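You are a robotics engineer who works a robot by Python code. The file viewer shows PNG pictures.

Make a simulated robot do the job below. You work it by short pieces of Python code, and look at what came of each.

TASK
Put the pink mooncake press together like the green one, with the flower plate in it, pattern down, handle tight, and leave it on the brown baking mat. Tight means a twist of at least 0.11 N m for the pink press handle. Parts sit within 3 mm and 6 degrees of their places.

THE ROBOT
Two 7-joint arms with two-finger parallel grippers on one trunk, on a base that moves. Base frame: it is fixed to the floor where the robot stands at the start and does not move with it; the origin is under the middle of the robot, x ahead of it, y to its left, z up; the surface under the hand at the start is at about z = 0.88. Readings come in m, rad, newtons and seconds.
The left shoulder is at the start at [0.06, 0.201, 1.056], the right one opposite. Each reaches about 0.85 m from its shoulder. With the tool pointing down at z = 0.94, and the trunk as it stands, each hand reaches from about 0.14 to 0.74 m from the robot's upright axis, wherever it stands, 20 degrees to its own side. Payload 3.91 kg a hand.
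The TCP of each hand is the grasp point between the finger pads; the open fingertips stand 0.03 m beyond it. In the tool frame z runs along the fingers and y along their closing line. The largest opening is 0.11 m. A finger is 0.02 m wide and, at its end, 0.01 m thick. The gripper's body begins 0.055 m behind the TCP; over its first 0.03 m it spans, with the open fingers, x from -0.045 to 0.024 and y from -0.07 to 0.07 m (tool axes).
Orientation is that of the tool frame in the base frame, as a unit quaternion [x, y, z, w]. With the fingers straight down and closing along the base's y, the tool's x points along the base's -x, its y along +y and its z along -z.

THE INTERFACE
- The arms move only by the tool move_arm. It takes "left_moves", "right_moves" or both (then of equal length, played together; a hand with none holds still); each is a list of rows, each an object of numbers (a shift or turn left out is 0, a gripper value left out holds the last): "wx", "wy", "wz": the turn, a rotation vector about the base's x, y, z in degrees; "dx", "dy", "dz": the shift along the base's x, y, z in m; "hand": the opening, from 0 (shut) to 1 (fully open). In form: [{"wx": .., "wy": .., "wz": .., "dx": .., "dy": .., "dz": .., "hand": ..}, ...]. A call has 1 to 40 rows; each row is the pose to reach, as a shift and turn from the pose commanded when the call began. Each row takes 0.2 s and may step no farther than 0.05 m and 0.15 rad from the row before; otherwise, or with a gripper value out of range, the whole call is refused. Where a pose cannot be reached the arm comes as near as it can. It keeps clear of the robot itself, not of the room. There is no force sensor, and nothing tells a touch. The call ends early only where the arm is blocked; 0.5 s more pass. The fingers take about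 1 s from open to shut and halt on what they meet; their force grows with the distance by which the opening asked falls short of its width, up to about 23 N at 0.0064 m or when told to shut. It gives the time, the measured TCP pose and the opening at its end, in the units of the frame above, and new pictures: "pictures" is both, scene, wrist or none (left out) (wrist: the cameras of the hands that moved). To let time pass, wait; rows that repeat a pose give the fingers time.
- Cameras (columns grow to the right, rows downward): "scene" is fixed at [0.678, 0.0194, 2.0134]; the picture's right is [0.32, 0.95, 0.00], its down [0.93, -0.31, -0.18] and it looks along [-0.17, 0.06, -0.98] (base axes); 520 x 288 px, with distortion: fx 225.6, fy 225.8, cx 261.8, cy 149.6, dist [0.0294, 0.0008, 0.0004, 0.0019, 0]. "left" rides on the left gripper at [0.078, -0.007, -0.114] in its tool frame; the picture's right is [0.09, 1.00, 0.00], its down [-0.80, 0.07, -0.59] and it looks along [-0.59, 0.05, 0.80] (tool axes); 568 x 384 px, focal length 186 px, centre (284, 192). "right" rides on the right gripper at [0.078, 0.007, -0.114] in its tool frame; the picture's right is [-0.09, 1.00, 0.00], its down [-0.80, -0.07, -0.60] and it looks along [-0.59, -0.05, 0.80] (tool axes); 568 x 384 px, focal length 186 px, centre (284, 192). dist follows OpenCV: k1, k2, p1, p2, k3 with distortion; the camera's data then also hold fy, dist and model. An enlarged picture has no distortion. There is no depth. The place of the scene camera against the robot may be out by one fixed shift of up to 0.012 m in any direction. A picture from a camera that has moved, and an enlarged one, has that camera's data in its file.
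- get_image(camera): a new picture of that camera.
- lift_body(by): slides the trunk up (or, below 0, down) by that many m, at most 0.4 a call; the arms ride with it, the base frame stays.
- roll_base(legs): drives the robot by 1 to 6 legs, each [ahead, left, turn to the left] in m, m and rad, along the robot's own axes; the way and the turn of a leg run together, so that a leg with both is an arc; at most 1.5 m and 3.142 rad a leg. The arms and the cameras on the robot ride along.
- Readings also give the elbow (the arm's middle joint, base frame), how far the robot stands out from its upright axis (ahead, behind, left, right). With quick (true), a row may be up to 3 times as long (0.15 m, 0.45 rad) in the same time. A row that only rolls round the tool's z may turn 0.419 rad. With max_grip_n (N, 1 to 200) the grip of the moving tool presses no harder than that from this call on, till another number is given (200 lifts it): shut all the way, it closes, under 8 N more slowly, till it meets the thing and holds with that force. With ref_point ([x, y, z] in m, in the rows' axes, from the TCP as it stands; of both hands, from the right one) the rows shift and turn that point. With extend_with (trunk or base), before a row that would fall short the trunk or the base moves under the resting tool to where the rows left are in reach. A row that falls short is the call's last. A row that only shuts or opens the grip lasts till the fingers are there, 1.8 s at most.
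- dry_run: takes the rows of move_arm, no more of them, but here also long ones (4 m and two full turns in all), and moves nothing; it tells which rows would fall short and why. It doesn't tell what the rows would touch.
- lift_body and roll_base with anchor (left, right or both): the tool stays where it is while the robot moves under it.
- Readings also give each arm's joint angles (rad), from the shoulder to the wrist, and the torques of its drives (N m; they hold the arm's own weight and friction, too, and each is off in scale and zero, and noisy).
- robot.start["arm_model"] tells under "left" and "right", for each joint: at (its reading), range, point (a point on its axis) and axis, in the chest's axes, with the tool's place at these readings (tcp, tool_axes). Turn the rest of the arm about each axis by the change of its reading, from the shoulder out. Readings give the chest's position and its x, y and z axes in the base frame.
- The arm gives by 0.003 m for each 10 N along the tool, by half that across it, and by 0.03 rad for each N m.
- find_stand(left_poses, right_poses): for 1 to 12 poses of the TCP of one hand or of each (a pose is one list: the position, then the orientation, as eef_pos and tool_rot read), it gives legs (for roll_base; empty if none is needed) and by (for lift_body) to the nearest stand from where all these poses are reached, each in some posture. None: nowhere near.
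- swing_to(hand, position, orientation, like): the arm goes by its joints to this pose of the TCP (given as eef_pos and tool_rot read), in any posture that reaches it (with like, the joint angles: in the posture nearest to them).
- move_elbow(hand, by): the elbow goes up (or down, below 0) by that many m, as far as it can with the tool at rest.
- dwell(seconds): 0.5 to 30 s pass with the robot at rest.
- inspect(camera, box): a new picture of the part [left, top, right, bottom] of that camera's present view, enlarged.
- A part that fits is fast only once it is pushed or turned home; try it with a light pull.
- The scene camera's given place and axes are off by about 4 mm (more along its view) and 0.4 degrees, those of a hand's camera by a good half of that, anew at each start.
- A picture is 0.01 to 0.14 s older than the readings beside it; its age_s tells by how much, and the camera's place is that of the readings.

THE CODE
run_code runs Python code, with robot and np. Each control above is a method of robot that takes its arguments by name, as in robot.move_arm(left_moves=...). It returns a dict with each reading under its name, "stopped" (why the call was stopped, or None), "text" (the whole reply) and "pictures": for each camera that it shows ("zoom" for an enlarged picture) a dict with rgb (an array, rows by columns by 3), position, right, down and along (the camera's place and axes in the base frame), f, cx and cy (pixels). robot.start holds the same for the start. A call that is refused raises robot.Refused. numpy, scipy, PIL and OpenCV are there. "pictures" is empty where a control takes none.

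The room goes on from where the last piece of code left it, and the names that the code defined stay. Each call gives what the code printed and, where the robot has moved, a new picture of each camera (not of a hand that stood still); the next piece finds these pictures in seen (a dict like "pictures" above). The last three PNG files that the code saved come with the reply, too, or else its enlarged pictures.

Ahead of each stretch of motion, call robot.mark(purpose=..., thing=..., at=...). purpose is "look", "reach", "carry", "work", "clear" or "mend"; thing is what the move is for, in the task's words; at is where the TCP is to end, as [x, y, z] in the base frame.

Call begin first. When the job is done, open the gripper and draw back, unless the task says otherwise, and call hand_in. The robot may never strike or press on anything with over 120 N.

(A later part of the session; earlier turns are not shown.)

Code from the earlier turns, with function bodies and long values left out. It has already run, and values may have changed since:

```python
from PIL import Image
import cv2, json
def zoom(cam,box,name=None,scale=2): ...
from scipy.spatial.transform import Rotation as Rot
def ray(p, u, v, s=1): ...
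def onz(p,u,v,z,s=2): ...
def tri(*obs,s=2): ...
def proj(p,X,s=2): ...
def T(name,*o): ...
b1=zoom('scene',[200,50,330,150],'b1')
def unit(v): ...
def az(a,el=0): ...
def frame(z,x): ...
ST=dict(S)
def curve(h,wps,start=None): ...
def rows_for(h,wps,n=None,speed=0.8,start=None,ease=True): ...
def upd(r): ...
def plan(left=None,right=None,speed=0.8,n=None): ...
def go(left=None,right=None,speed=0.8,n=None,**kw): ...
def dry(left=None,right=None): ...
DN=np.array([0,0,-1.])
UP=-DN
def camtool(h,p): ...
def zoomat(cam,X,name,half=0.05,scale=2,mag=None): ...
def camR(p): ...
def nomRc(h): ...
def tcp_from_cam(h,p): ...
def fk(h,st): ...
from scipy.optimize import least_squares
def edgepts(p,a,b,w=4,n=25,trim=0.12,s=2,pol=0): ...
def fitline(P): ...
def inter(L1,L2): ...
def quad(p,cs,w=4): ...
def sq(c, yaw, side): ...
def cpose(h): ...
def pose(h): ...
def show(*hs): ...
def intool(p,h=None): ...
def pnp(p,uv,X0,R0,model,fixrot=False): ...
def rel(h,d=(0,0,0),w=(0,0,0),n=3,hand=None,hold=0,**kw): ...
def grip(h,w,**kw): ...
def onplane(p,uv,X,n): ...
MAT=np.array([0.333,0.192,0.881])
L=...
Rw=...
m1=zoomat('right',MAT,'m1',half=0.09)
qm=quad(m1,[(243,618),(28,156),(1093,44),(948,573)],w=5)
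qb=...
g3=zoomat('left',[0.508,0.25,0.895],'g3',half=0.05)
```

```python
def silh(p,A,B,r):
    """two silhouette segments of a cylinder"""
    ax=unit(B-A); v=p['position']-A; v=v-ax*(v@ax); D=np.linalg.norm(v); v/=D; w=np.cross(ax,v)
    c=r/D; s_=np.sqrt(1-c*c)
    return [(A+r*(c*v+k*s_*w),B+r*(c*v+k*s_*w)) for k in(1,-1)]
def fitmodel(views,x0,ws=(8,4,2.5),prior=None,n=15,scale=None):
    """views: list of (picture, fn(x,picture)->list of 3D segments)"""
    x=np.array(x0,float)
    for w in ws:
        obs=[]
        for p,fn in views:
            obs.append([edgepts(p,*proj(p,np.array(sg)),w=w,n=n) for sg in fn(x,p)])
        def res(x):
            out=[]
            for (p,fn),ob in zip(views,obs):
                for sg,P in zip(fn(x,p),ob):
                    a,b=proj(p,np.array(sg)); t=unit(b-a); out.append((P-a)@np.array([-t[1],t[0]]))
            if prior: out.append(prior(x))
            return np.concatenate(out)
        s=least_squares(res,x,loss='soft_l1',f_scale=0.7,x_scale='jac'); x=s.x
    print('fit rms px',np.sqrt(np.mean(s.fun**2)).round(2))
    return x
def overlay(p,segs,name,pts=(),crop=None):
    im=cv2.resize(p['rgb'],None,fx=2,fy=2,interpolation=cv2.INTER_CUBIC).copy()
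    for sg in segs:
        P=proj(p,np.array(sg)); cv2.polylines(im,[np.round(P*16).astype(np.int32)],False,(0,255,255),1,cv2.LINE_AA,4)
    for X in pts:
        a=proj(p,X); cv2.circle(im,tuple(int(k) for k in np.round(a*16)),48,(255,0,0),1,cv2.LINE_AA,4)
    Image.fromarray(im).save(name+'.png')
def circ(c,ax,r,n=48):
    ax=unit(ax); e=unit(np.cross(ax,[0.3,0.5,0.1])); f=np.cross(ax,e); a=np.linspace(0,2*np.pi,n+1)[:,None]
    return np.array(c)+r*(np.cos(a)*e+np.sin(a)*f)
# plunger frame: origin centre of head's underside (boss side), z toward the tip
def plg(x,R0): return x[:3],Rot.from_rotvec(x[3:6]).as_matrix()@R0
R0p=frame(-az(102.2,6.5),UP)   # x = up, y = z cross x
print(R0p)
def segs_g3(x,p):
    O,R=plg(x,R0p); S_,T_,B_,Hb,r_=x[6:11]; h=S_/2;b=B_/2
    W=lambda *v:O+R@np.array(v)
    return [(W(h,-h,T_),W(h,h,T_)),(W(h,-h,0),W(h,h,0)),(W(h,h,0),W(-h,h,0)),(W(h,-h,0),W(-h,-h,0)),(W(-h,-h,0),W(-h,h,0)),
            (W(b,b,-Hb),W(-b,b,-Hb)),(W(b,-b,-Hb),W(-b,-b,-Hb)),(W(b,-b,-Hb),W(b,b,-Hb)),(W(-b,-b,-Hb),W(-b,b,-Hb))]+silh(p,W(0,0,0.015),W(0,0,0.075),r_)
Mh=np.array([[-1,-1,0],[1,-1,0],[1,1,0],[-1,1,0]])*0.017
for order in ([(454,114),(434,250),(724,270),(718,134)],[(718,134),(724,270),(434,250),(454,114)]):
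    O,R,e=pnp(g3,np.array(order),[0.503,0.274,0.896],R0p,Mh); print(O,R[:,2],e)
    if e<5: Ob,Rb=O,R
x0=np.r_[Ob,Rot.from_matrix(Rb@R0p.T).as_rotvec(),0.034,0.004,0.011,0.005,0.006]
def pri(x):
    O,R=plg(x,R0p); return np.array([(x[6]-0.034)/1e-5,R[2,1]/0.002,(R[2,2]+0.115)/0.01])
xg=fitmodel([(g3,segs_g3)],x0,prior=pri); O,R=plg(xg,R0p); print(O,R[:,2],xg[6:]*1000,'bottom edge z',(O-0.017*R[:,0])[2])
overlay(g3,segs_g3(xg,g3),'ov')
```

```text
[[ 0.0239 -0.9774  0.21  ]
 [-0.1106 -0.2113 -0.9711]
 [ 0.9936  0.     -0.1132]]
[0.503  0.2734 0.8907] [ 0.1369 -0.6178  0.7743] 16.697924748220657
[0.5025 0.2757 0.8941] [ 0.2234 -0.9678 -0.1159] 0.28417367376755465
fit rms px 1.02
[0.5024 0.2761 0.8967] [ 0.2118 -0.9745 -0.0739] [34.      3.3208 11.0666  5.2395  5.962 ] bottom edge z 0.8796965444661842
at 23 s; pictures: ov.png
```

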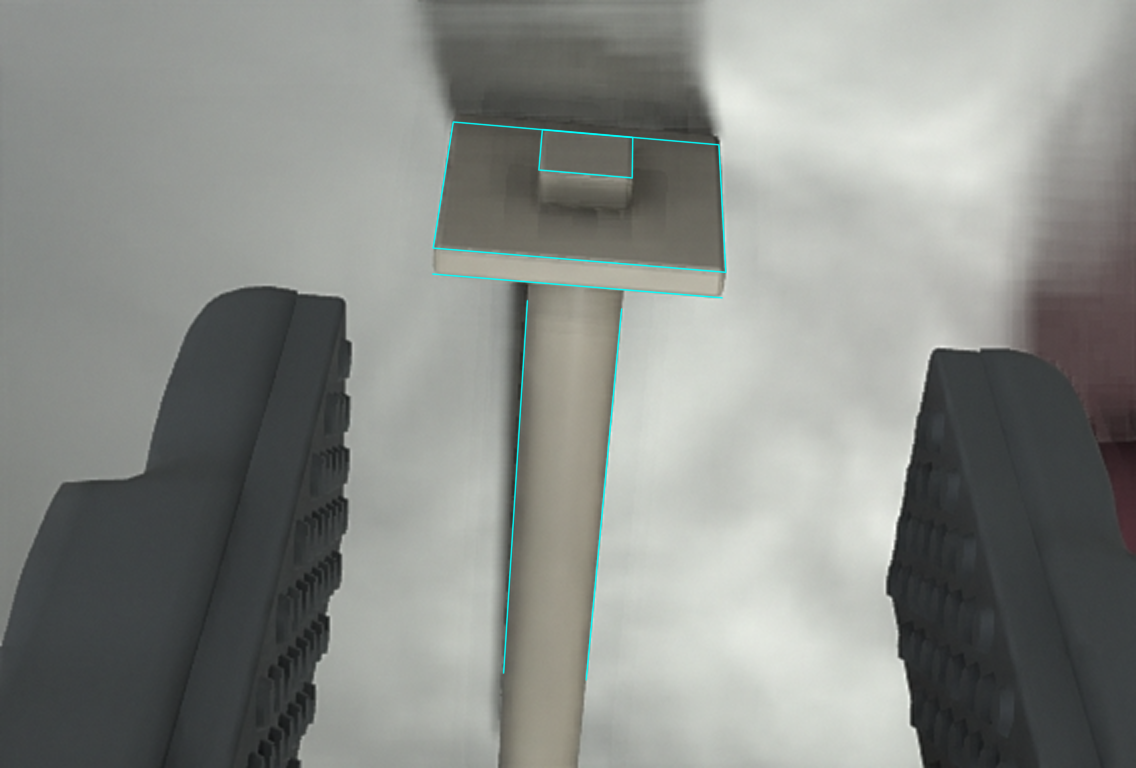

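```python
def safe_go(left=None,right=None,speed=0.8,n=None,**kw):
    a=plan(left,right,speed,n); t=robot.dry_run(**a)['text']
    if 'every row is in reach' not in t: print('NOT RUN:',t); return None
    r=upd(robot.move_arm(**a,**kw))
    print('rows',len(list(a.values())[0]),'t',ST['time_s']); show(*[k[:-6] for k in a]); return r
robot.mark(purpose='clear',thing='flower plate',at=[0.345,-0.03,1.02])
grip('right',0.060)
Opl=np.array([0.5025,0.276,0.896]); apl=-az(102.3,6.5)
hdir=az(102.3); Rpl=frame(np.sin(np.radians(45))*hdir+np.cos(np.radians(45))*DN,hdir)
G=Opl+0.037*apl; Tg=G-0.026*Rpl[:,2]; print(G,Tg)
robot.mark(purpose='reach',thing='plunger',at=Tg.tolist())
Pr,Rr=pose('right'); Pl,Rl=pose('left')
Rw=[(Pr+[0,0,0.03],Rr,None),([0.333,0.13,0.995],Rr,None),([0.345,-0.03,1.02],Rr,None)]
L=[([0.506,0.26,1.0],frame(az(102.3,-62),hdir),0.036),(Tg+[0,0,0.028]-0.008*hdir,Rpl,0.036)]
r=safe_go(left=L,right=Rw,speed=0.7)
p1=zoomat('left',G,'p1',half=0.075); p2=zoomat('right',MAT+[0,0,0.01],'p2',half=0.04)
```

```text
right width 0.0603 t 23.7
[0.5103 0.2401 0.8918] [0.5142 0.2221 0.9102]
rows 11 t 27.0
left [0.5144 0.2132 0.9375] z [-0.1545  0.6909 -0.7062] x [-0.1486  0.6904  0.708 ] w 0.0362 
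   read-cam [1.1876 0.2835 0.159 ] fk-cam [1.2269 1.2512 1.0942] 
   q [-0.066, 0.984, 0.326, 1.37, -1.164, 1.712, -0.555] tq [-6.26, -17.35, 2.84, -3.74, -0.42, 0.75, -0.03]
right [ 0.3444 -0.0269  1.0194] z [ 0.0052 -0.0031 -1.    ] x [-0.9769 -0.2136 -0.0044] w 0.0603 
   read-cam [-0.7824  0.7324  0.1276] fk-cam [-1.0537  0.6973  1.2574] 
   q [-0.911, 0.412, -0.297, 1.925, -0.195, 1.035, 0.529] tq [-3.63, -8.2, 2.47, -5.51, 0.12, 0.26, 0.17]
at 27 s; pictures: scene, right, left, p1.png, p2.png
```

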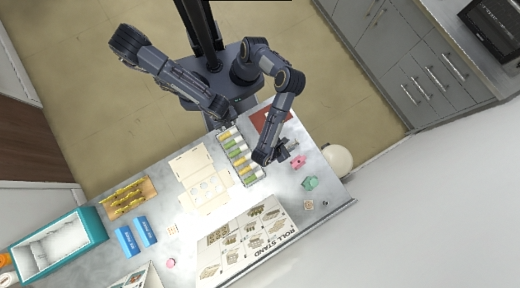

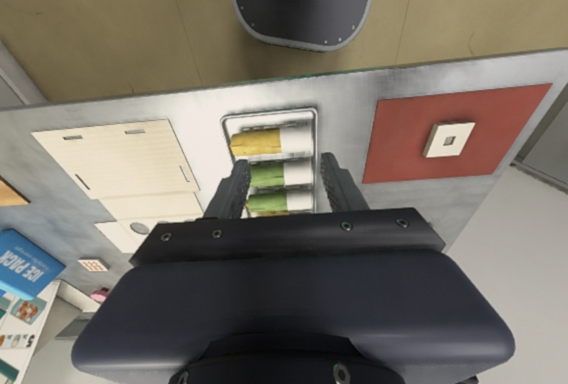

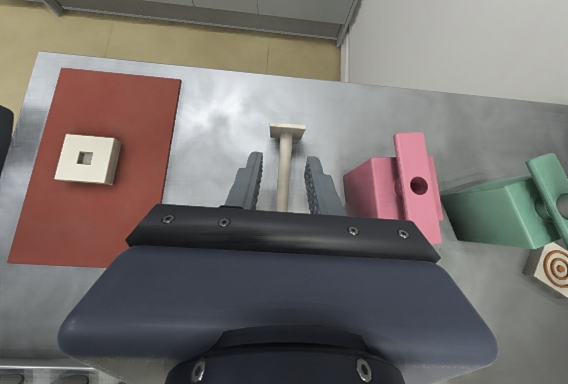

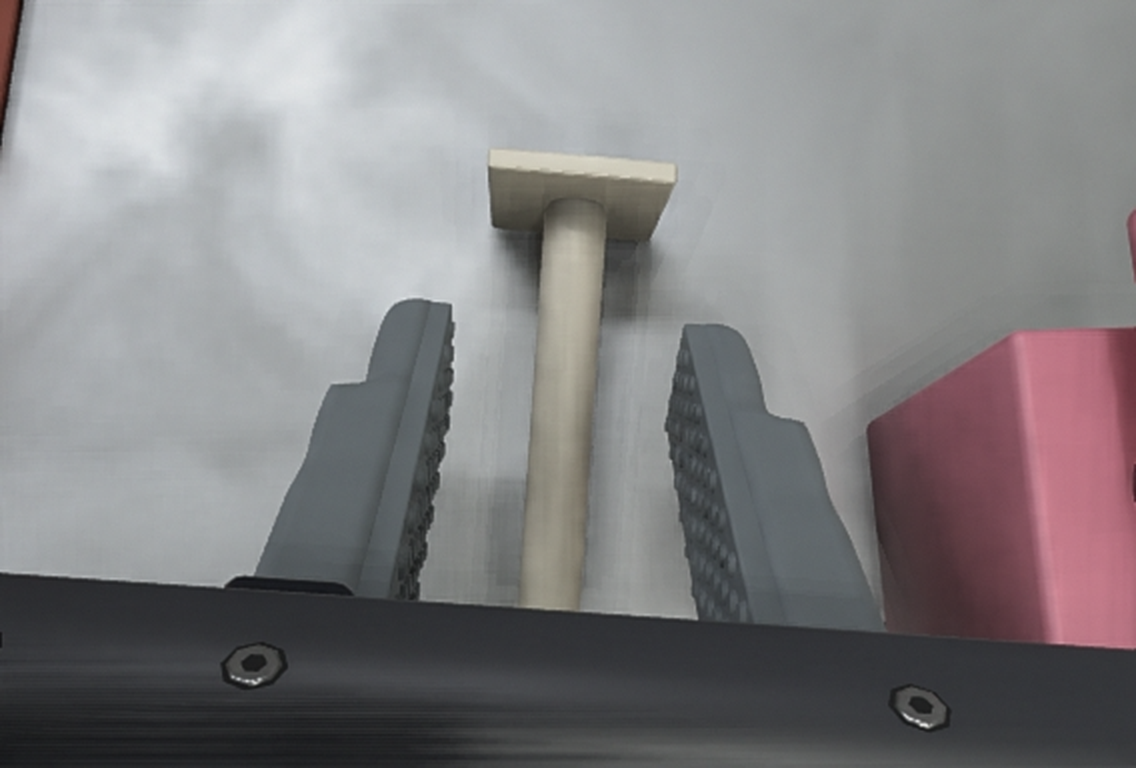

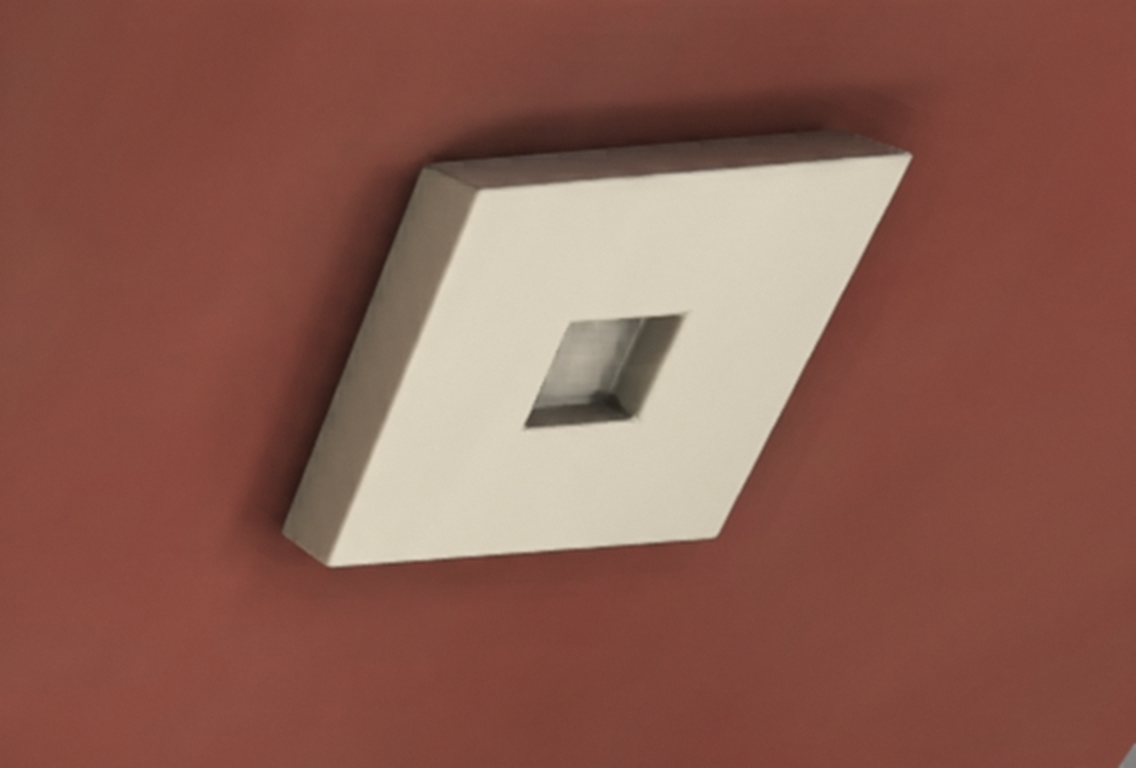

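```python
p1b=zoomat('left',G+0.01*hdir,'p1b',half=0.045)
def segs_top(x,p,rod=(0.018,0.055)):
    O,R=plg(x,R0p); h=0.017;T_=0.0035
    W=lambda *v:O+R@np.array(v)
    return [(W(h,-h,0),W(h,h,0)),(W(h,h,T_),W(-h,h,T_)),(W(h,-h,T_),W(-h,-h,T_)),(W(-h,-h,T_),W(-h,-0.009,T_)),(W(-h,h,T_),W(-h,0.009,T_))]+silh(p,W(0,0,rod[0]),W(0,0,rod[1]),0.006)
O,R,e=pnp(p1,np.array([(492,226),(489,168),(677,182),(650,240)]),Opl,R0p,np.array([(-1,1,0),(1,1,0),(1,-1,0),(-1,-1,0)])*0.017+[0,0,0.0035],fixrot=True); print(O,e)
def pri(x):
    O,R=plg(x,R0p); return np.array([R[2,1]/0.001,(R[2,2]+0.115)/0.002])
xg=fitmodel([(p1b,segs_top)],np.r_[O,0,0,0],prior=pri,ws=(10,5,3)); O,R=plg(xg,R0p); print(O,R[:,2],np.degrees(np.arctan2(-R[1,2],-R[0,2])),'bottom edge z',(O-0.017*R[:,0])[2])
overlay(p1b,segs_top(xg,p1b),'ov')
```

```text
[0.5014 0.2779 0.8951] 2.5533223905674163
fit rms px 1.45
[0.5014 0.277  0.8963] [ 0.2152 -0.9701 -0.112 ] 102.51007489110879 bottom edge z 0.8793828524676564
at 27 s; pictures: p1b.png, ov.png
```

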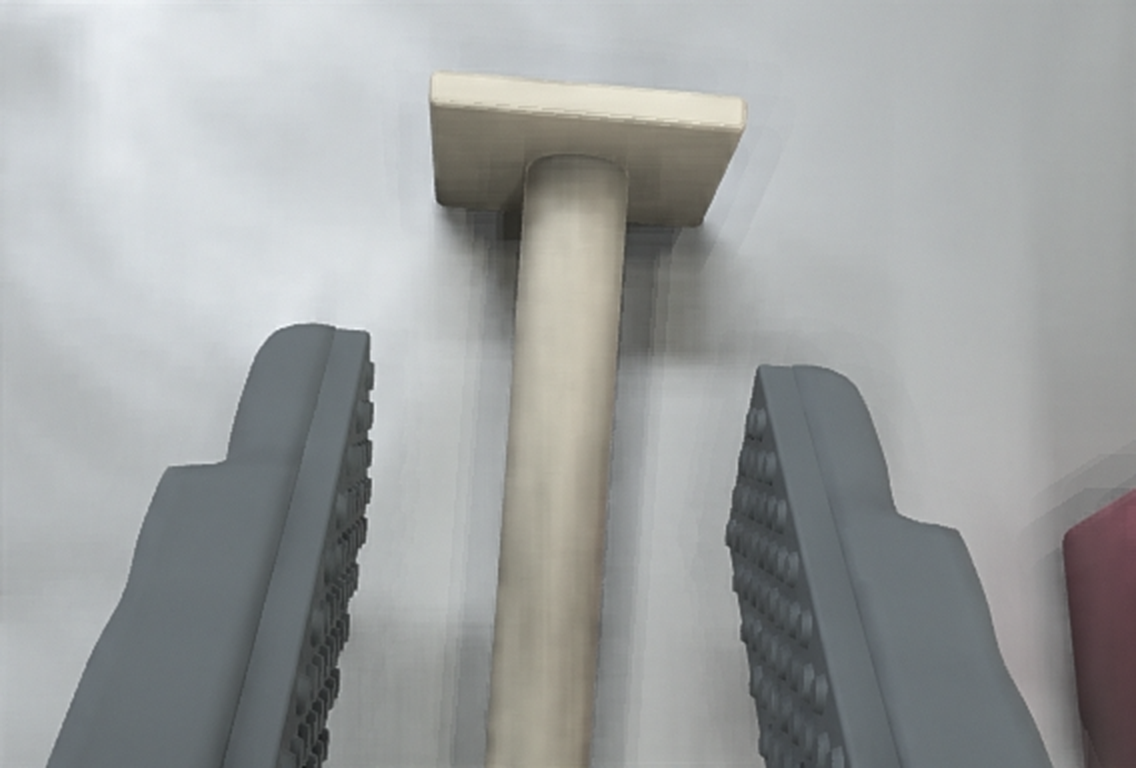

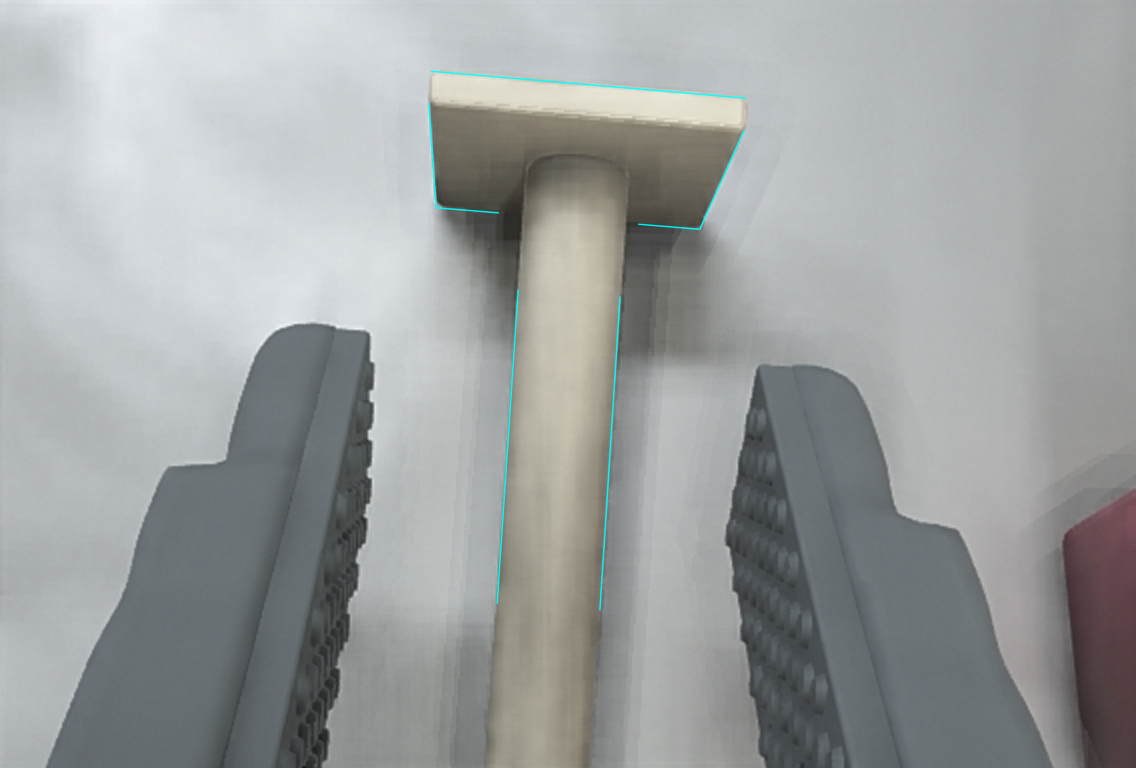

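```python
Opl,apl=O,R[:,2]; hdir=az(102.5); Rpl=frame(np.sin(np.radians(45))*hdir+np.cos(np.radians(45))*DN,hdir)
G=Opl+0.037*apl; Tg=G-0.026*Rpl[:,2]
r=safe_go(left=[(Tg,Rpl,None)],n=4)
p3=zoomat('left',G+0.01*hdir,'p3',half=0.045)
xg2=fitmodel([(p3,segs_top)],xg,prior=pri,ws=(12,5,3)); O2,R2=plg(xg2,R0p); Pl,Rl=pose('left'); gi=Rl.T@(O2+0.037*R2[:,2]-Pl); print('rod point in tool',gi)
if abs(gi[1])<0.003 and abs(gi[0])<0.004:
    grip('left',0); p4=zoomat('left',G+0.01*hdir,'p4',half=0.045); show('left')
```

```text
rows 4 t 28.4
left [0.5125 0.2235 0.9097] z [-0.1549  0.6927 -0.7044] x [-0.1503  0.6882  0.7098] w 0.0362 
   read-cam [ 1.6976 -0.3008 -1.1169] fk-cam [ 0.808  -0.0242  1.4322] 
   q [-0.042, 1.016, 0.304, 1.395, -1.183, 1.656, -0.527] tq [-6.26, -17.61, 2.76, -3.52, -0.38, 0.77, -0.05]
fit rms px 0.93
rod point in tool [0.0007 0.0011 0.0258]
left width 0.0108 t 29.6
left [0.5143 0.2227 0.9105] z [-0.1496  0.6902 -0.708 ] x [-0.1569  0.6904  0.7062] w 0.0108 
   read-cam [ 0.5816  0.85   -0.7406] fk-cam [-0.3516  0.0538  0.759 ] 
   q [-0.042, 1.014, 0.305, 1.396, -1.183, 1.651, -0.522] tq [-6.26, -16.89, 2.64, -3.5, -0.41, 0.77, -0.01]
at 30 s; pictures: scene, left, p3.png, p4.png
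```

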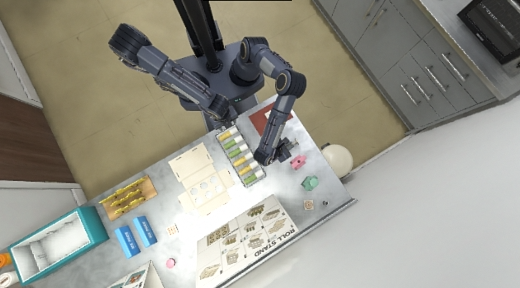

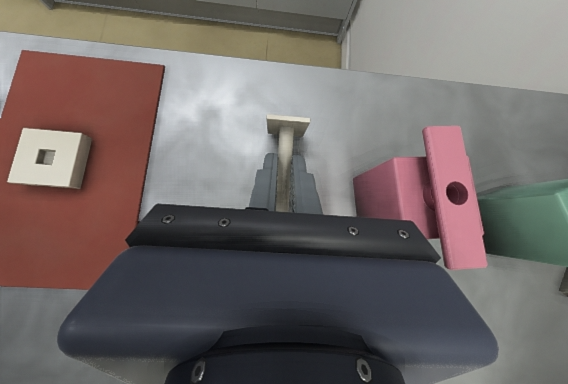

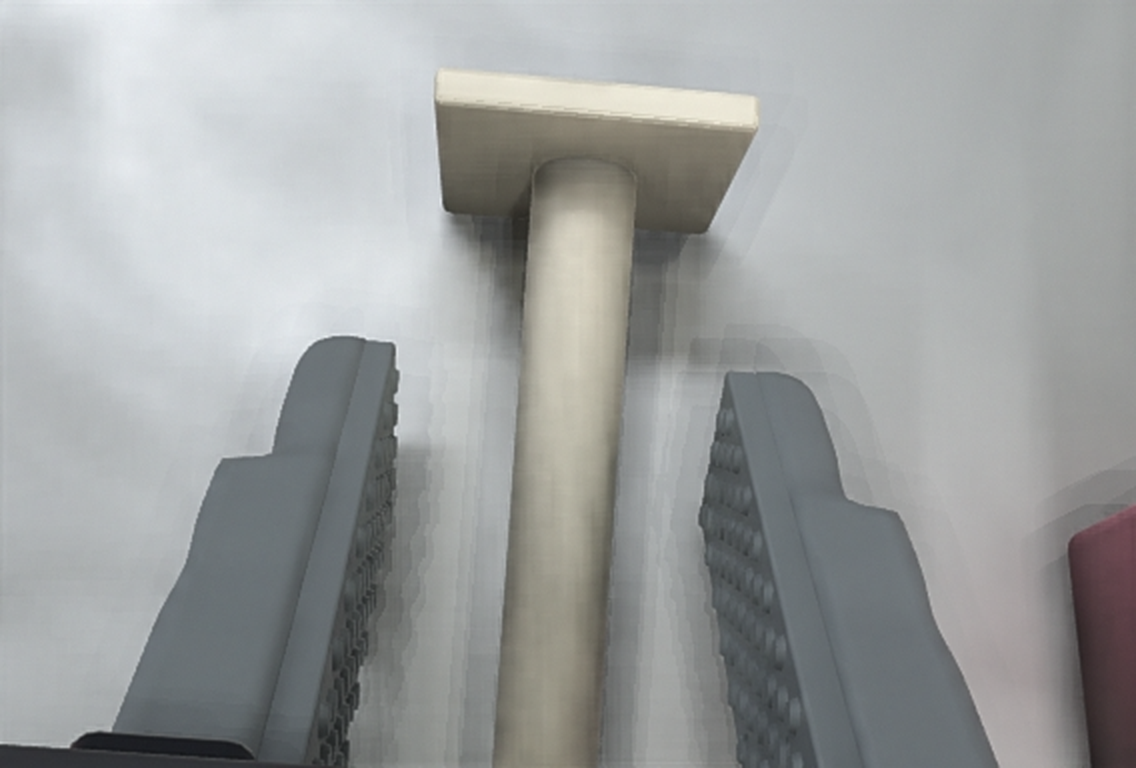

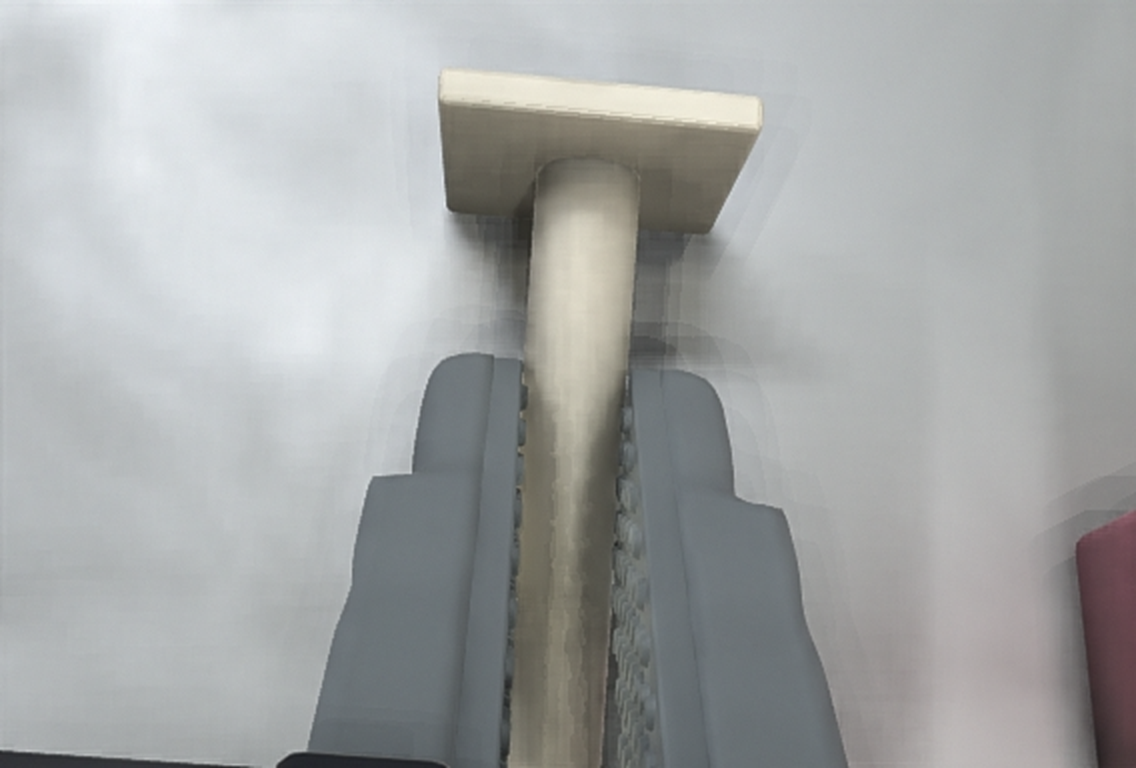

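```python
sv1=zoomat('left',[0.60,0.235,0.925],'sv1',half=0.06)
pl1=zoomat('left',MAT+[0,0,0.01],'pl1',half=0.04)
Pl,Rl=pose('left')
xg3=fitmodel([(p4,lambda x,p:segs_top(x,p,(0.012,0.026)))],xg2,prior=pri,ws=(8,5,3)); O3,R3=plg(xg3,R0p)
Ot=Rl.T@(O3-Pl); Rt=Rl.T@R3; print('plunger in tool',Ot,'\n',Rt)
q=quad(p2,[(331,567),(479,190),(912,154),(718,538)])
Mw=np.array([[1,-1,0],[-1,-1,0],[-1,1,0],[1,1,0]])*0.022
Xw,Rw_,e=pnp(p2,q,MAT+[0,0,0.011],Rot.from_euler('z',12,degrees=True).as_matrix(),Mw); print('plate by right',Xw,Rot.from_matrix(Rw_).as_euler('zyx',degrees=True),e)
```

```text
fit rms px 0.75
plunger in tool [ 0.0302 -0.0003  0.0495] 
 [[ 0.6177  0.0023 -0.7864]
 [ 0.0059 -1.      0.0017]
 [-0.7864 -0.0057 -0.6177]]
  line rms [0.13 0.13 0.11 0.13]
plate by right [0.3305 0.1935 0.8929] [12.2666 -0.1086 -0.0764] 0.06254735754828289
at 30 s; pictures: sv1.png, pl1.png
```

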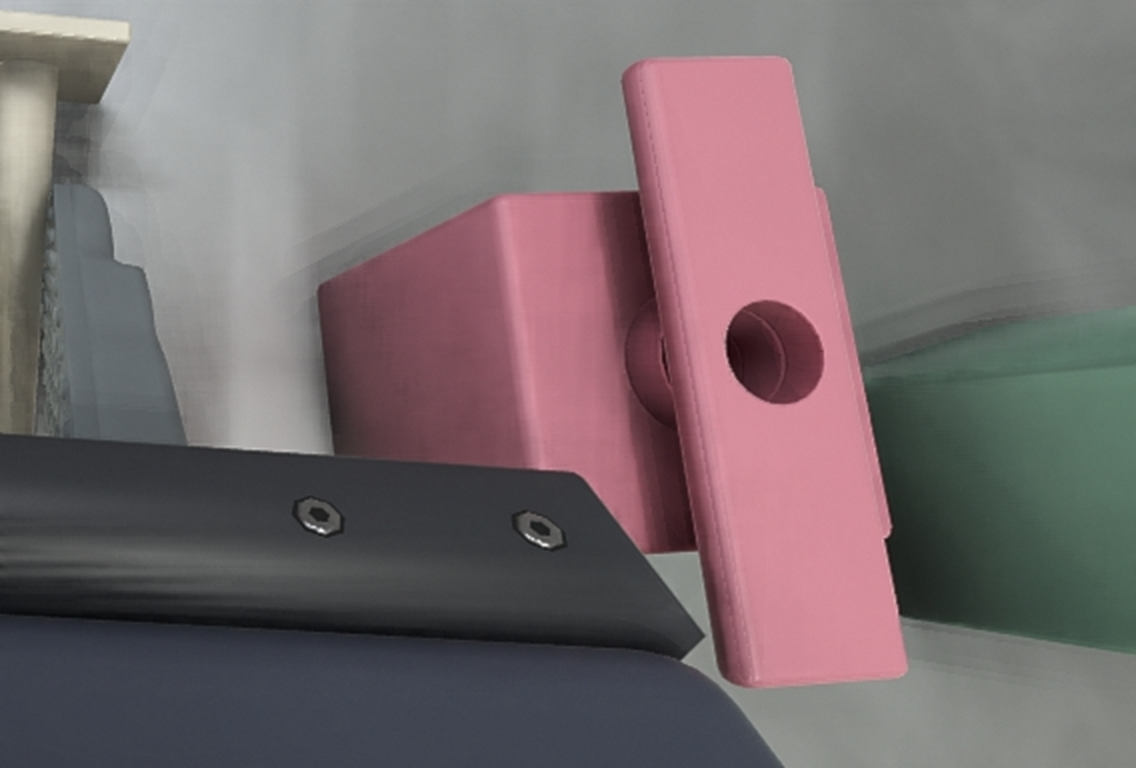

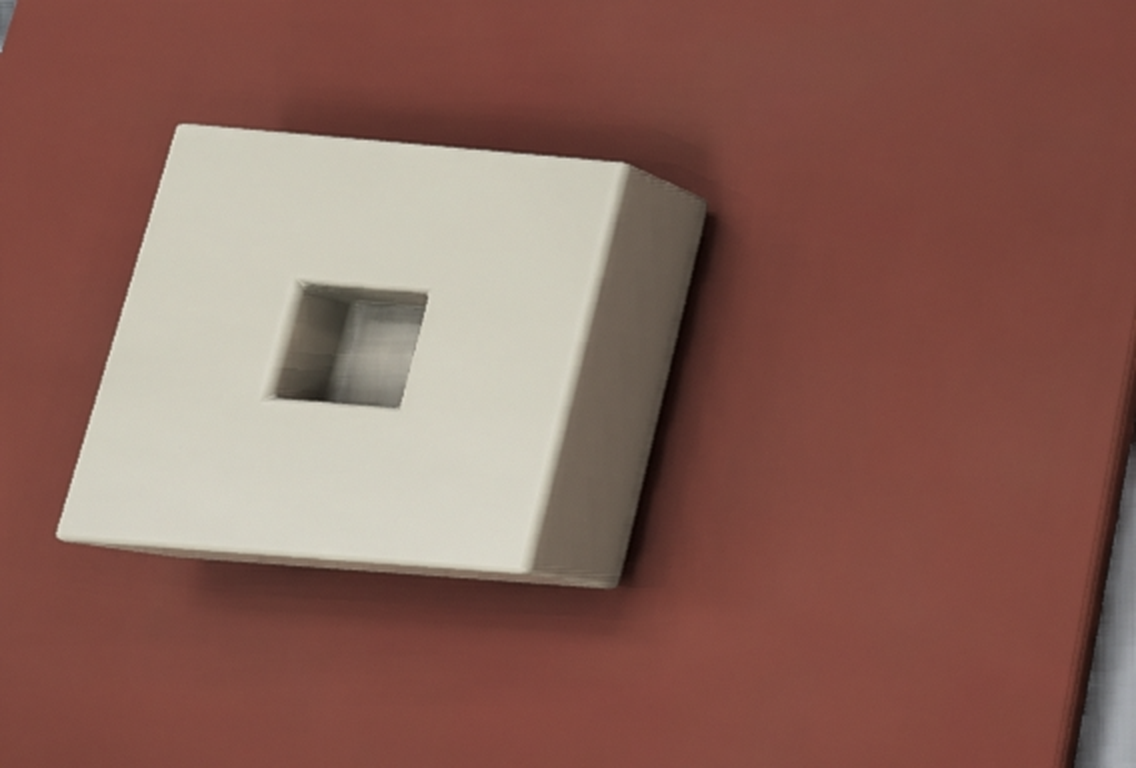

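```python
q=quad(pl1,[(532,573),(56,540),(178,124),(626,163)]); Xl,Rl_,e=pnp(pl1,q,Xw,Rw_,Mw); print('plate by left',Xl,Rot.from_matrix(Rl_).as_euler('zyx',degrees=True),e)
PL=np.array([0.3305,0.193,0.892]); Rg=frame(UP,az(102.3))
Rins=Rg@Rt.T; Tins=PL-Rins@Ot; print(Tins,Rins[:,2])
robot.mark(purpose='carry',thing='plunger',at=Tins.tolist())
L=[(Pl+[-0.004,0,0.04],Rl,None),([0.43,0.22,1.01],frame(DN,hdir),None),(Tins+[0.008,0,0.04],Rins,None),(Tins+[0,0,0.016],Rins,None)]
r=safe_go(left=L)
def views3(X,tag):
    a=zoomat('left',X,tag+'l',half=0.035); b=zoomat('right',X,tag+'r',half=0.03); c=zoomat('scene',X,tag+'s',mag=8); return a,b,c
if r: i1=views3(PL+[0,0,0.01],'i1')
```

```text
line rms [0.15 0.1  0.19 0.11]
plate by left [0.329  0.194  0.8945] [12.2885  0.3318 -0.0734] 0.2668090347102634
[0.3262 0.2128 0.9463] [ 0.1731 -0.7672 -0.6177]
rows 18 t 33.7
left [0.3257 0.2137 0.9636] z [ 0.1715 -0.7667 -0.6187] x [-0.1308  0.6047 -0.7856] w 0.0108 
   read-cam [ 0.5189  0.8629 -1.0763] fk-cam [-1.4252 -0.0801 -1.5176] 
   q [1.279, 0.302, 0.803, 2.227, 0.461, 0.853, -2.211] tq [-2.6, -9.58, 2.43, -2.57, 0.5, 0.7, 0.0]
at 34 s; pictures: scene, left, i1l.png, i1r.png, i1s.png
```

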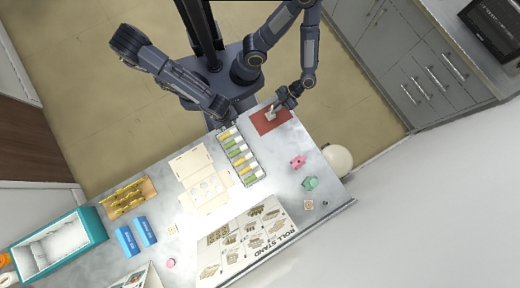

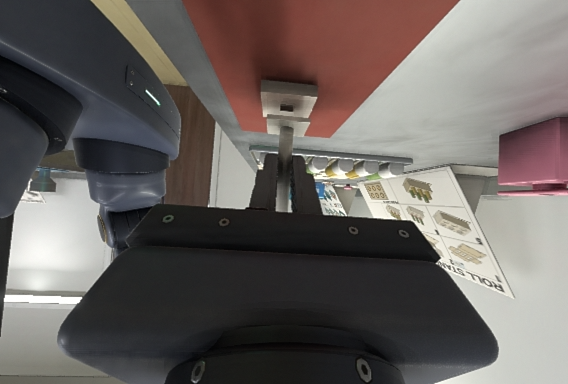

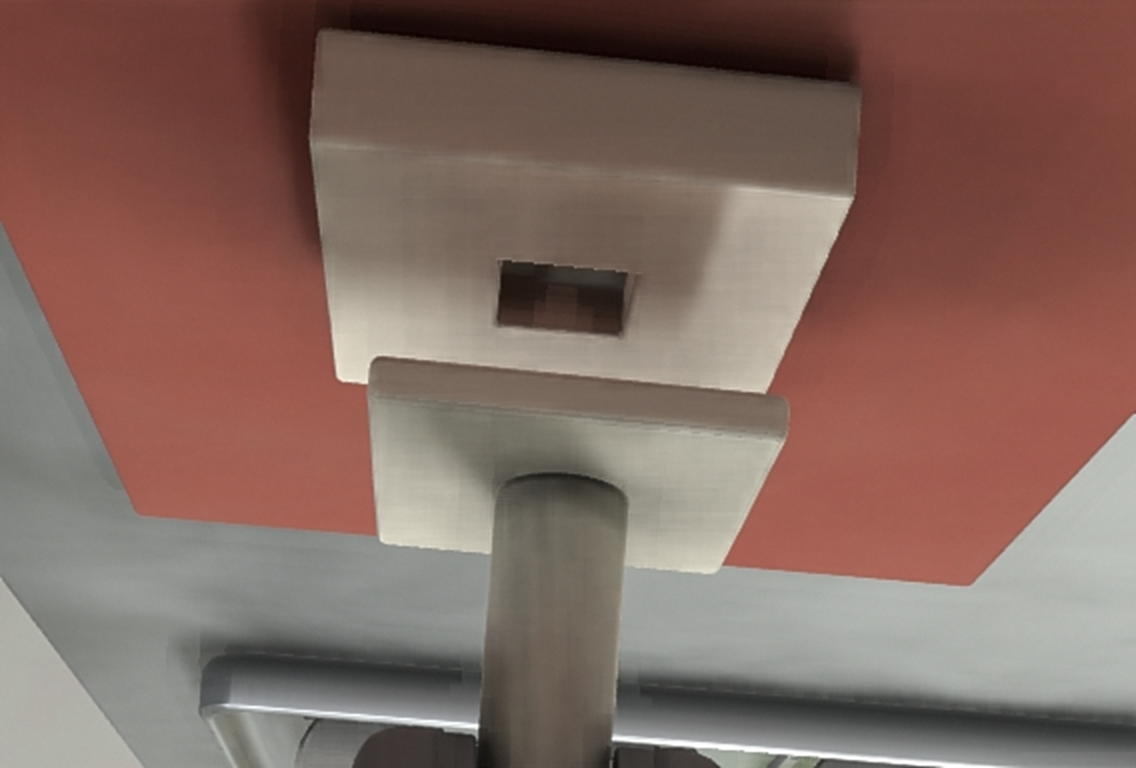

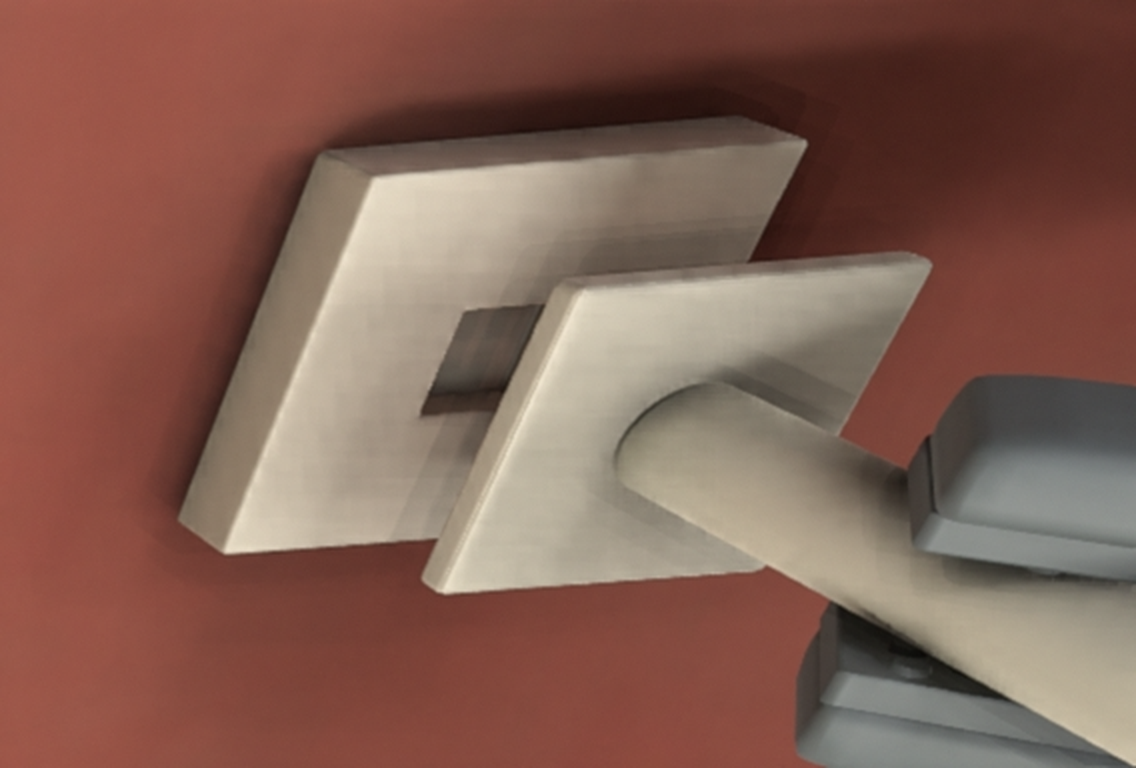

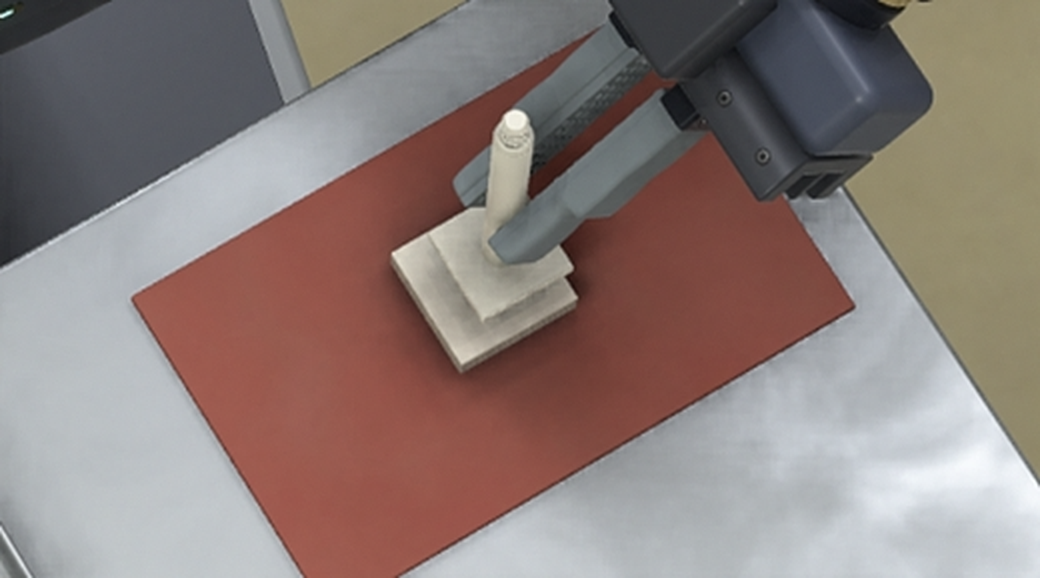

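```python
RW=Rot.from_euler('z',12.27,degrees=True).as_matrix()
def redge(p,O,R,half,z0,z1,r,ax,sg,top,lo=-1,hi=1):
    """silhouette line of a rounded box edge: side 'ax'(0/1) with sign sg, top or bottom edge; lo..hi = part of the edge"""
    h=np.broadcast_to(half,2); a=np.zeros(3);b=np.zeros(3)
    a[ax]=b[ax]=sg*(h[ax]-r); a[1-ax]=lo*(h[1-ax]-r); b[1-ax]=hi*(h[1-ax]-r); a[2]=b[2]=(z1-r) if top else (z0+r)
    A=O+R@a;B=O+R@b; out=np.zeros(3); out[ax]=sg; out[2]=1 if top else -1
    s=silh(p,A,B,r); return max(s,key=lambda g:(g[0]-A)@(R@out))
def plate_fr(x): return PL+RW@x[:3],Rot.from_euler('z',x[3]).as_matrix()@RW
rp=0.0004; TH=0.009
def plateL(x,p,far=(-1,-0.85)):
    O,R=plate_fr(x); E=lambda *a:redge(p,O,R,0.022,-TH,0,rp,*a)
    return [E(1,1,False),E(0,1,True),E(0,-1,True),E(1,-1,True,*far)]
def plateR(x,p):
    O,R=plate_fr(x); E=lambda *a:redge(p,O,R,0.022,-TH,0,rp,*a)
    return [E(1,-1,False),E(0,-1,False),E(0,1,True,-1,0),E(1,1,True,-1,-0.4)]
def init_plate(p,uvs,loc):
    s=least_squares(lambda x:(proj(p,np.array([plate_fr(np.r_[x,0])[0]+RW@np.array(l) for l in loc]))-np.array(uvs)).ravel(),np.zeros(3)); print('init',s.x,np.abs(s.fun).max()); return np.r_[s.x,0]
h=0.022
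a,b,c=i1
xL=init_plate(a,[(318,28),(862,86),(856,195),(310,142),(337,382)],[(-h,h,-TH),(h,h,-TH),(h,h,0),(-h,h,0),(-h,-h,0)])
xR=init_plate(b,[(178,520),(224,555),(374,179),(807,142),(318,152)],[(h,-h,-TH),(h,-h,0),(-h,-h,0),(-h,h,0),(-h,-h,-TH)])
xL=fitmodel([(a,plateL)],xL); xR=fitmodel([(b,plateR)],xR); print(xL,xR)
def local(p,x):
    O,R=plate_fr(x); q=dict(p); q.update(position=R.T@(p['position']-O),right=R.T@p['right'],down=R.T@p['down'],along=R.T@p['along']); return q
aL,bL=local(a,xL),local(b,xR)
def head_fr(x): return x[:3],Rot.from_rotvec(x[3:6]).as_matrix()
def headL(x,p):
    O,R=head_fr(x); E=lambda *a:redge(p,O,R,x[6]/2,0,x[7],0.0006,*a)
    return [E(1,1,False),E(0,1,True),E(0,-1,True),E(1,-1,True,-1,-0.45),E(1,-1,True,0.5,1)]+silh(p,O+R[:,2]*0.012,O+R[:,2]*0.023,x[8])
def headR(x,p):
    O,R=head_fr(x); E=lambda *a:redge(p,O,R,x[6]/2,0,x[7],0.0006,*a)
    return [E(1,-1,False),E(0,-1,False),E(0,1,True,-1,0.8),E(1,1,True,-1,0)]+silh(p,O+R[:,2]*0.006,O+R[:,2]*0.024,x[8])[:1]+silh(p,O+R[:,2]*0.006,O+R[:,2]*0.024,x[8])[1:]
hh=0.017
s=least_squares(lambda x:np.r_[(proj(aL,x+np.array([(-hh,hh,0),(hh,hh,0),(-hh,-hh,.0035),(hh,-hh,.0035)]))-np.array([(370,356),(789,397),(380,544),(717,573)])).ravel(),(proj(bL,x+np.array([(hh,-hh,.0035),(-hh,hh,.0035)]))-np.array([(443,594),(933,263)])).ravel()],[0,0,0.016]); print(s.x,np.abs(s.fun).max())
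xh=fitmodel([(aL,headL),(bL,headR)],np.r_[s.x,0,0,0,0.034,0.0035,0.006]); print('pos mm',xh[:3]*1000,'rot deg',np.degrees(xh[3:6]),'dims',xh[6:]*1000)
overlay(aL,headL(xh,aL),'ov1'); overlay(bL,headR(xh,bL),'ov2'); overlay(a,plateL(xL,a),'ov3')
```

```text
init [-0.001  -0.002   0.0013] 2.5642651635055245
init [ 0.0008  0.0004 -0.0003] 1.2106545423390571
fit rms px 0.94
fit rms px 0.17
[-0.0011 -0.0009  0.0017 -0.0024] [-0.0008 -0.0026  0.003  -0.0047]
[0.0009 0.0042 0.0165] 9.58130902763537
fit rms px 0.8
pos mm [ 0.8392  4.3778 16.4272] rot deg [-0.1206 -0.3566 -0.1111] dims [33.7608  3.6711  5.9782]
at 34 s; pictures: ov1.png, ov2.png, ov3.png
```

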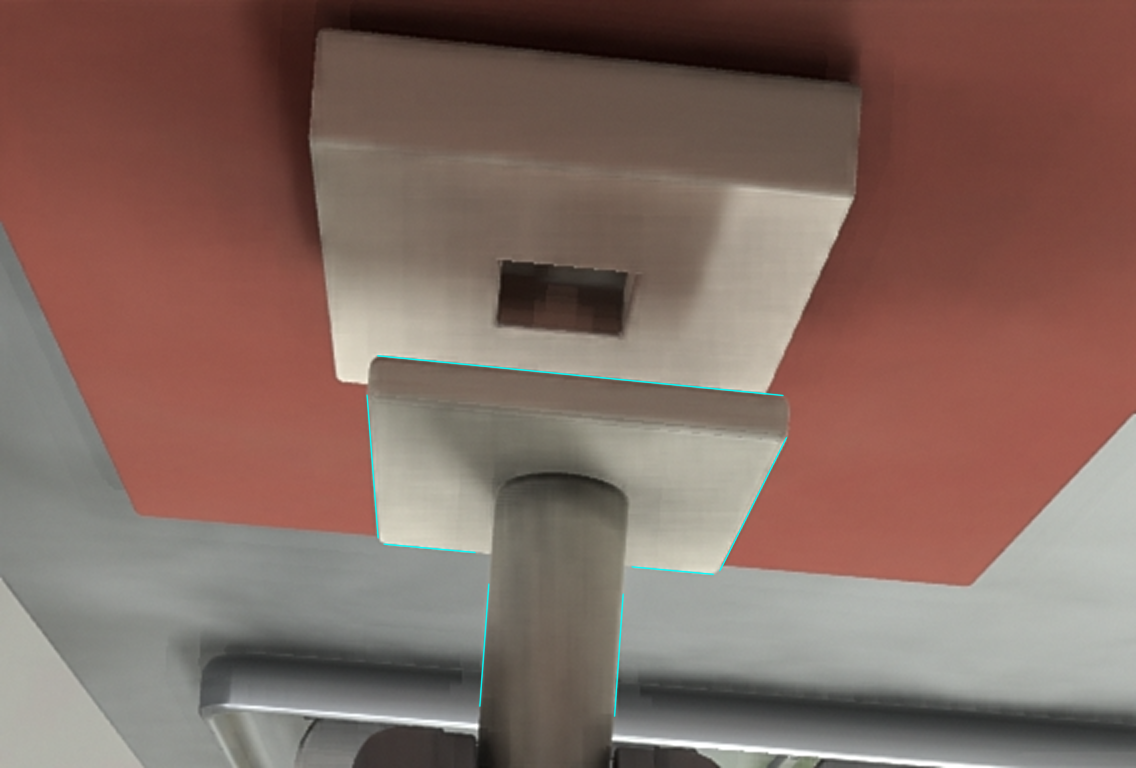

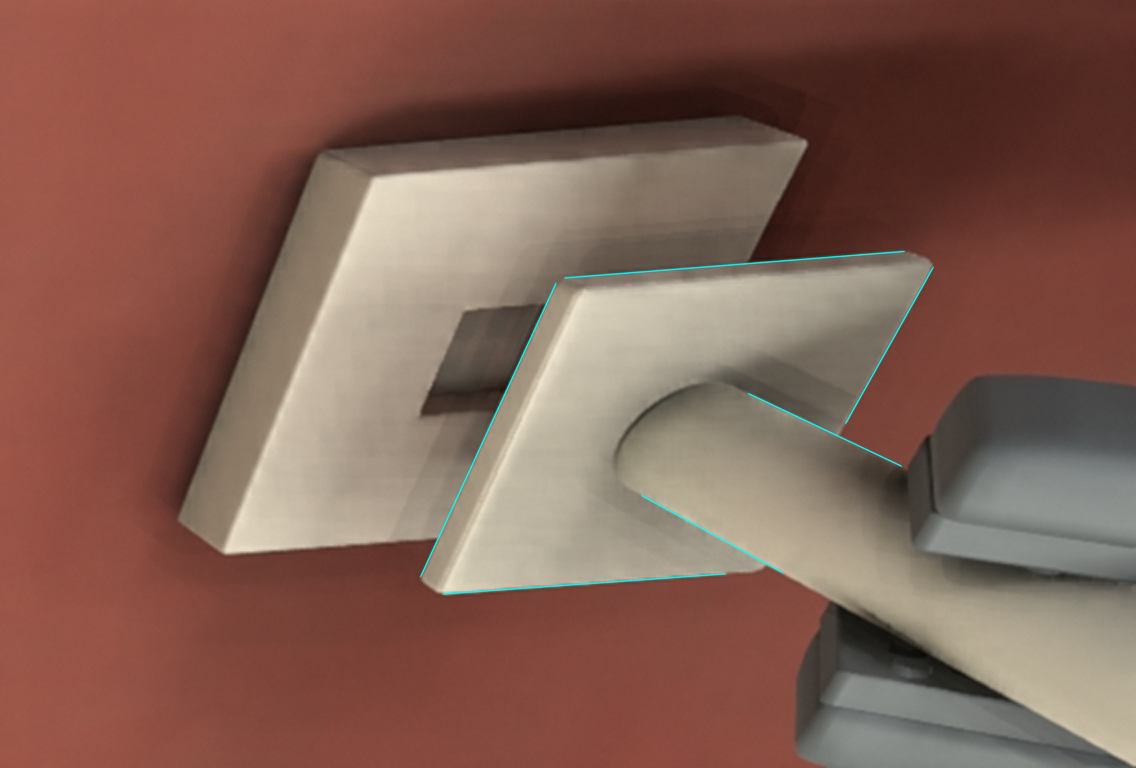

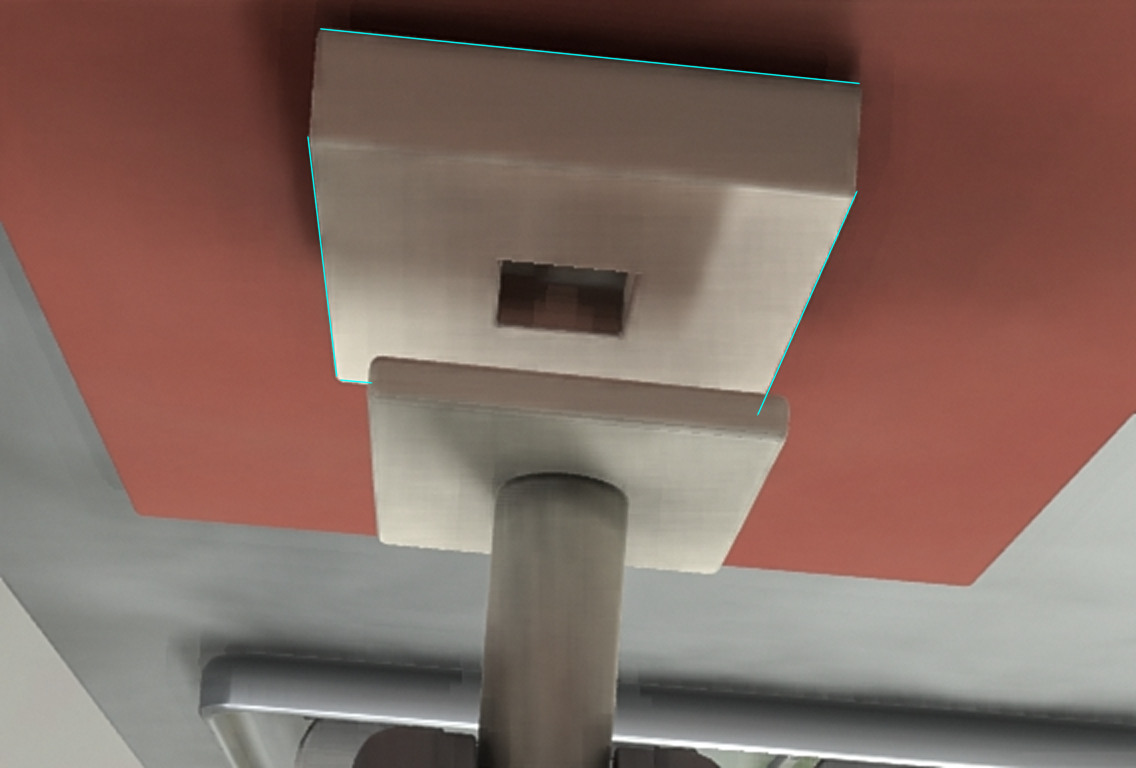

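```python
rel('left',RW@np.array([-xh[0],-xh[1],0.0075-xh[2]]),n=3); show('left')
i2=views3(PL+[0,0,0.005],'i2')
def measure_head(v,x0,xL,xR):
    a,b,c=v
    xL=fitmodel([(a,lambda x,p:plateL(x,p,(-1,-0.9))[:3]+[redge(p,*plate_fr(x),0.022,-TH,0,rp,1,-1,True,-1,-0.88)])],xL,ws=(16,8,4,2.5))
    xR=fitmodel([(b,plateR)],xR,ws=(10,4,2.5)); print(xL,xR)
    aL,bL=local(a,xL),local(b,xR)
    x=fitmodel([(aL,headL),(bL,headR)],x0,ws=(12,6,3,2.5)); print('pos mm',x[:3]*1000,'rot deg',np.degrees(x[3:6]),'dims',x[6:]*1000)
    O,R=head_fr(x)
    overlay(aL,headL(x,aL)+[tuple((np.array(s_)-plate_fr(xL)[0])@plate_fr(xL)[1]) for s_ in plateL(xL,a)],'ov1'); overlay(bL,headR(x,bL)+[tuple((np.array(s_)-plate_fr(xR)[0])@plate_fr(xR)[1]) for s_ in plateR(xR,b)],'ov2')
    return x,xL,xR
xh2,xL2,xR2=measure_head(i2,np.r_[0,0,0.0075,xh[3:]],xL,xR)
```

```text
left [0.3278 0.2106 0.9544] z [ 0.1706 -0.7671 -0.6184] x [-0.1338  0.6038 -0.7858] w 0.0108 
   read-cam [-0.6177  0.4268 -0.2979] fk-cam [-3.1836 -2.1333 -1.512 ] 
   q [1.258, 0.339, 0.794, 2.238, 0.447, 0.808, -2.208] tq [-2.17, -10.35, 2.8, -2.08, 0.59, 0.65, -0.01]
fit rms px 1.05
fit rms px 0.85
[0.0005 0.0008 0.0017 0.0003] [-0.0008 -0.0024  0.003  -0.0038]
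fit rms px 0.68
pos mm [ 0.511  -0.7719  7.2342] rot deg [-0.1447 -0.2467 -0.2218] dims [33.7198  3.763   5.9327]
at 35 s; pictures: scene, left, i2s.png, ov1.png, ov2.png
```

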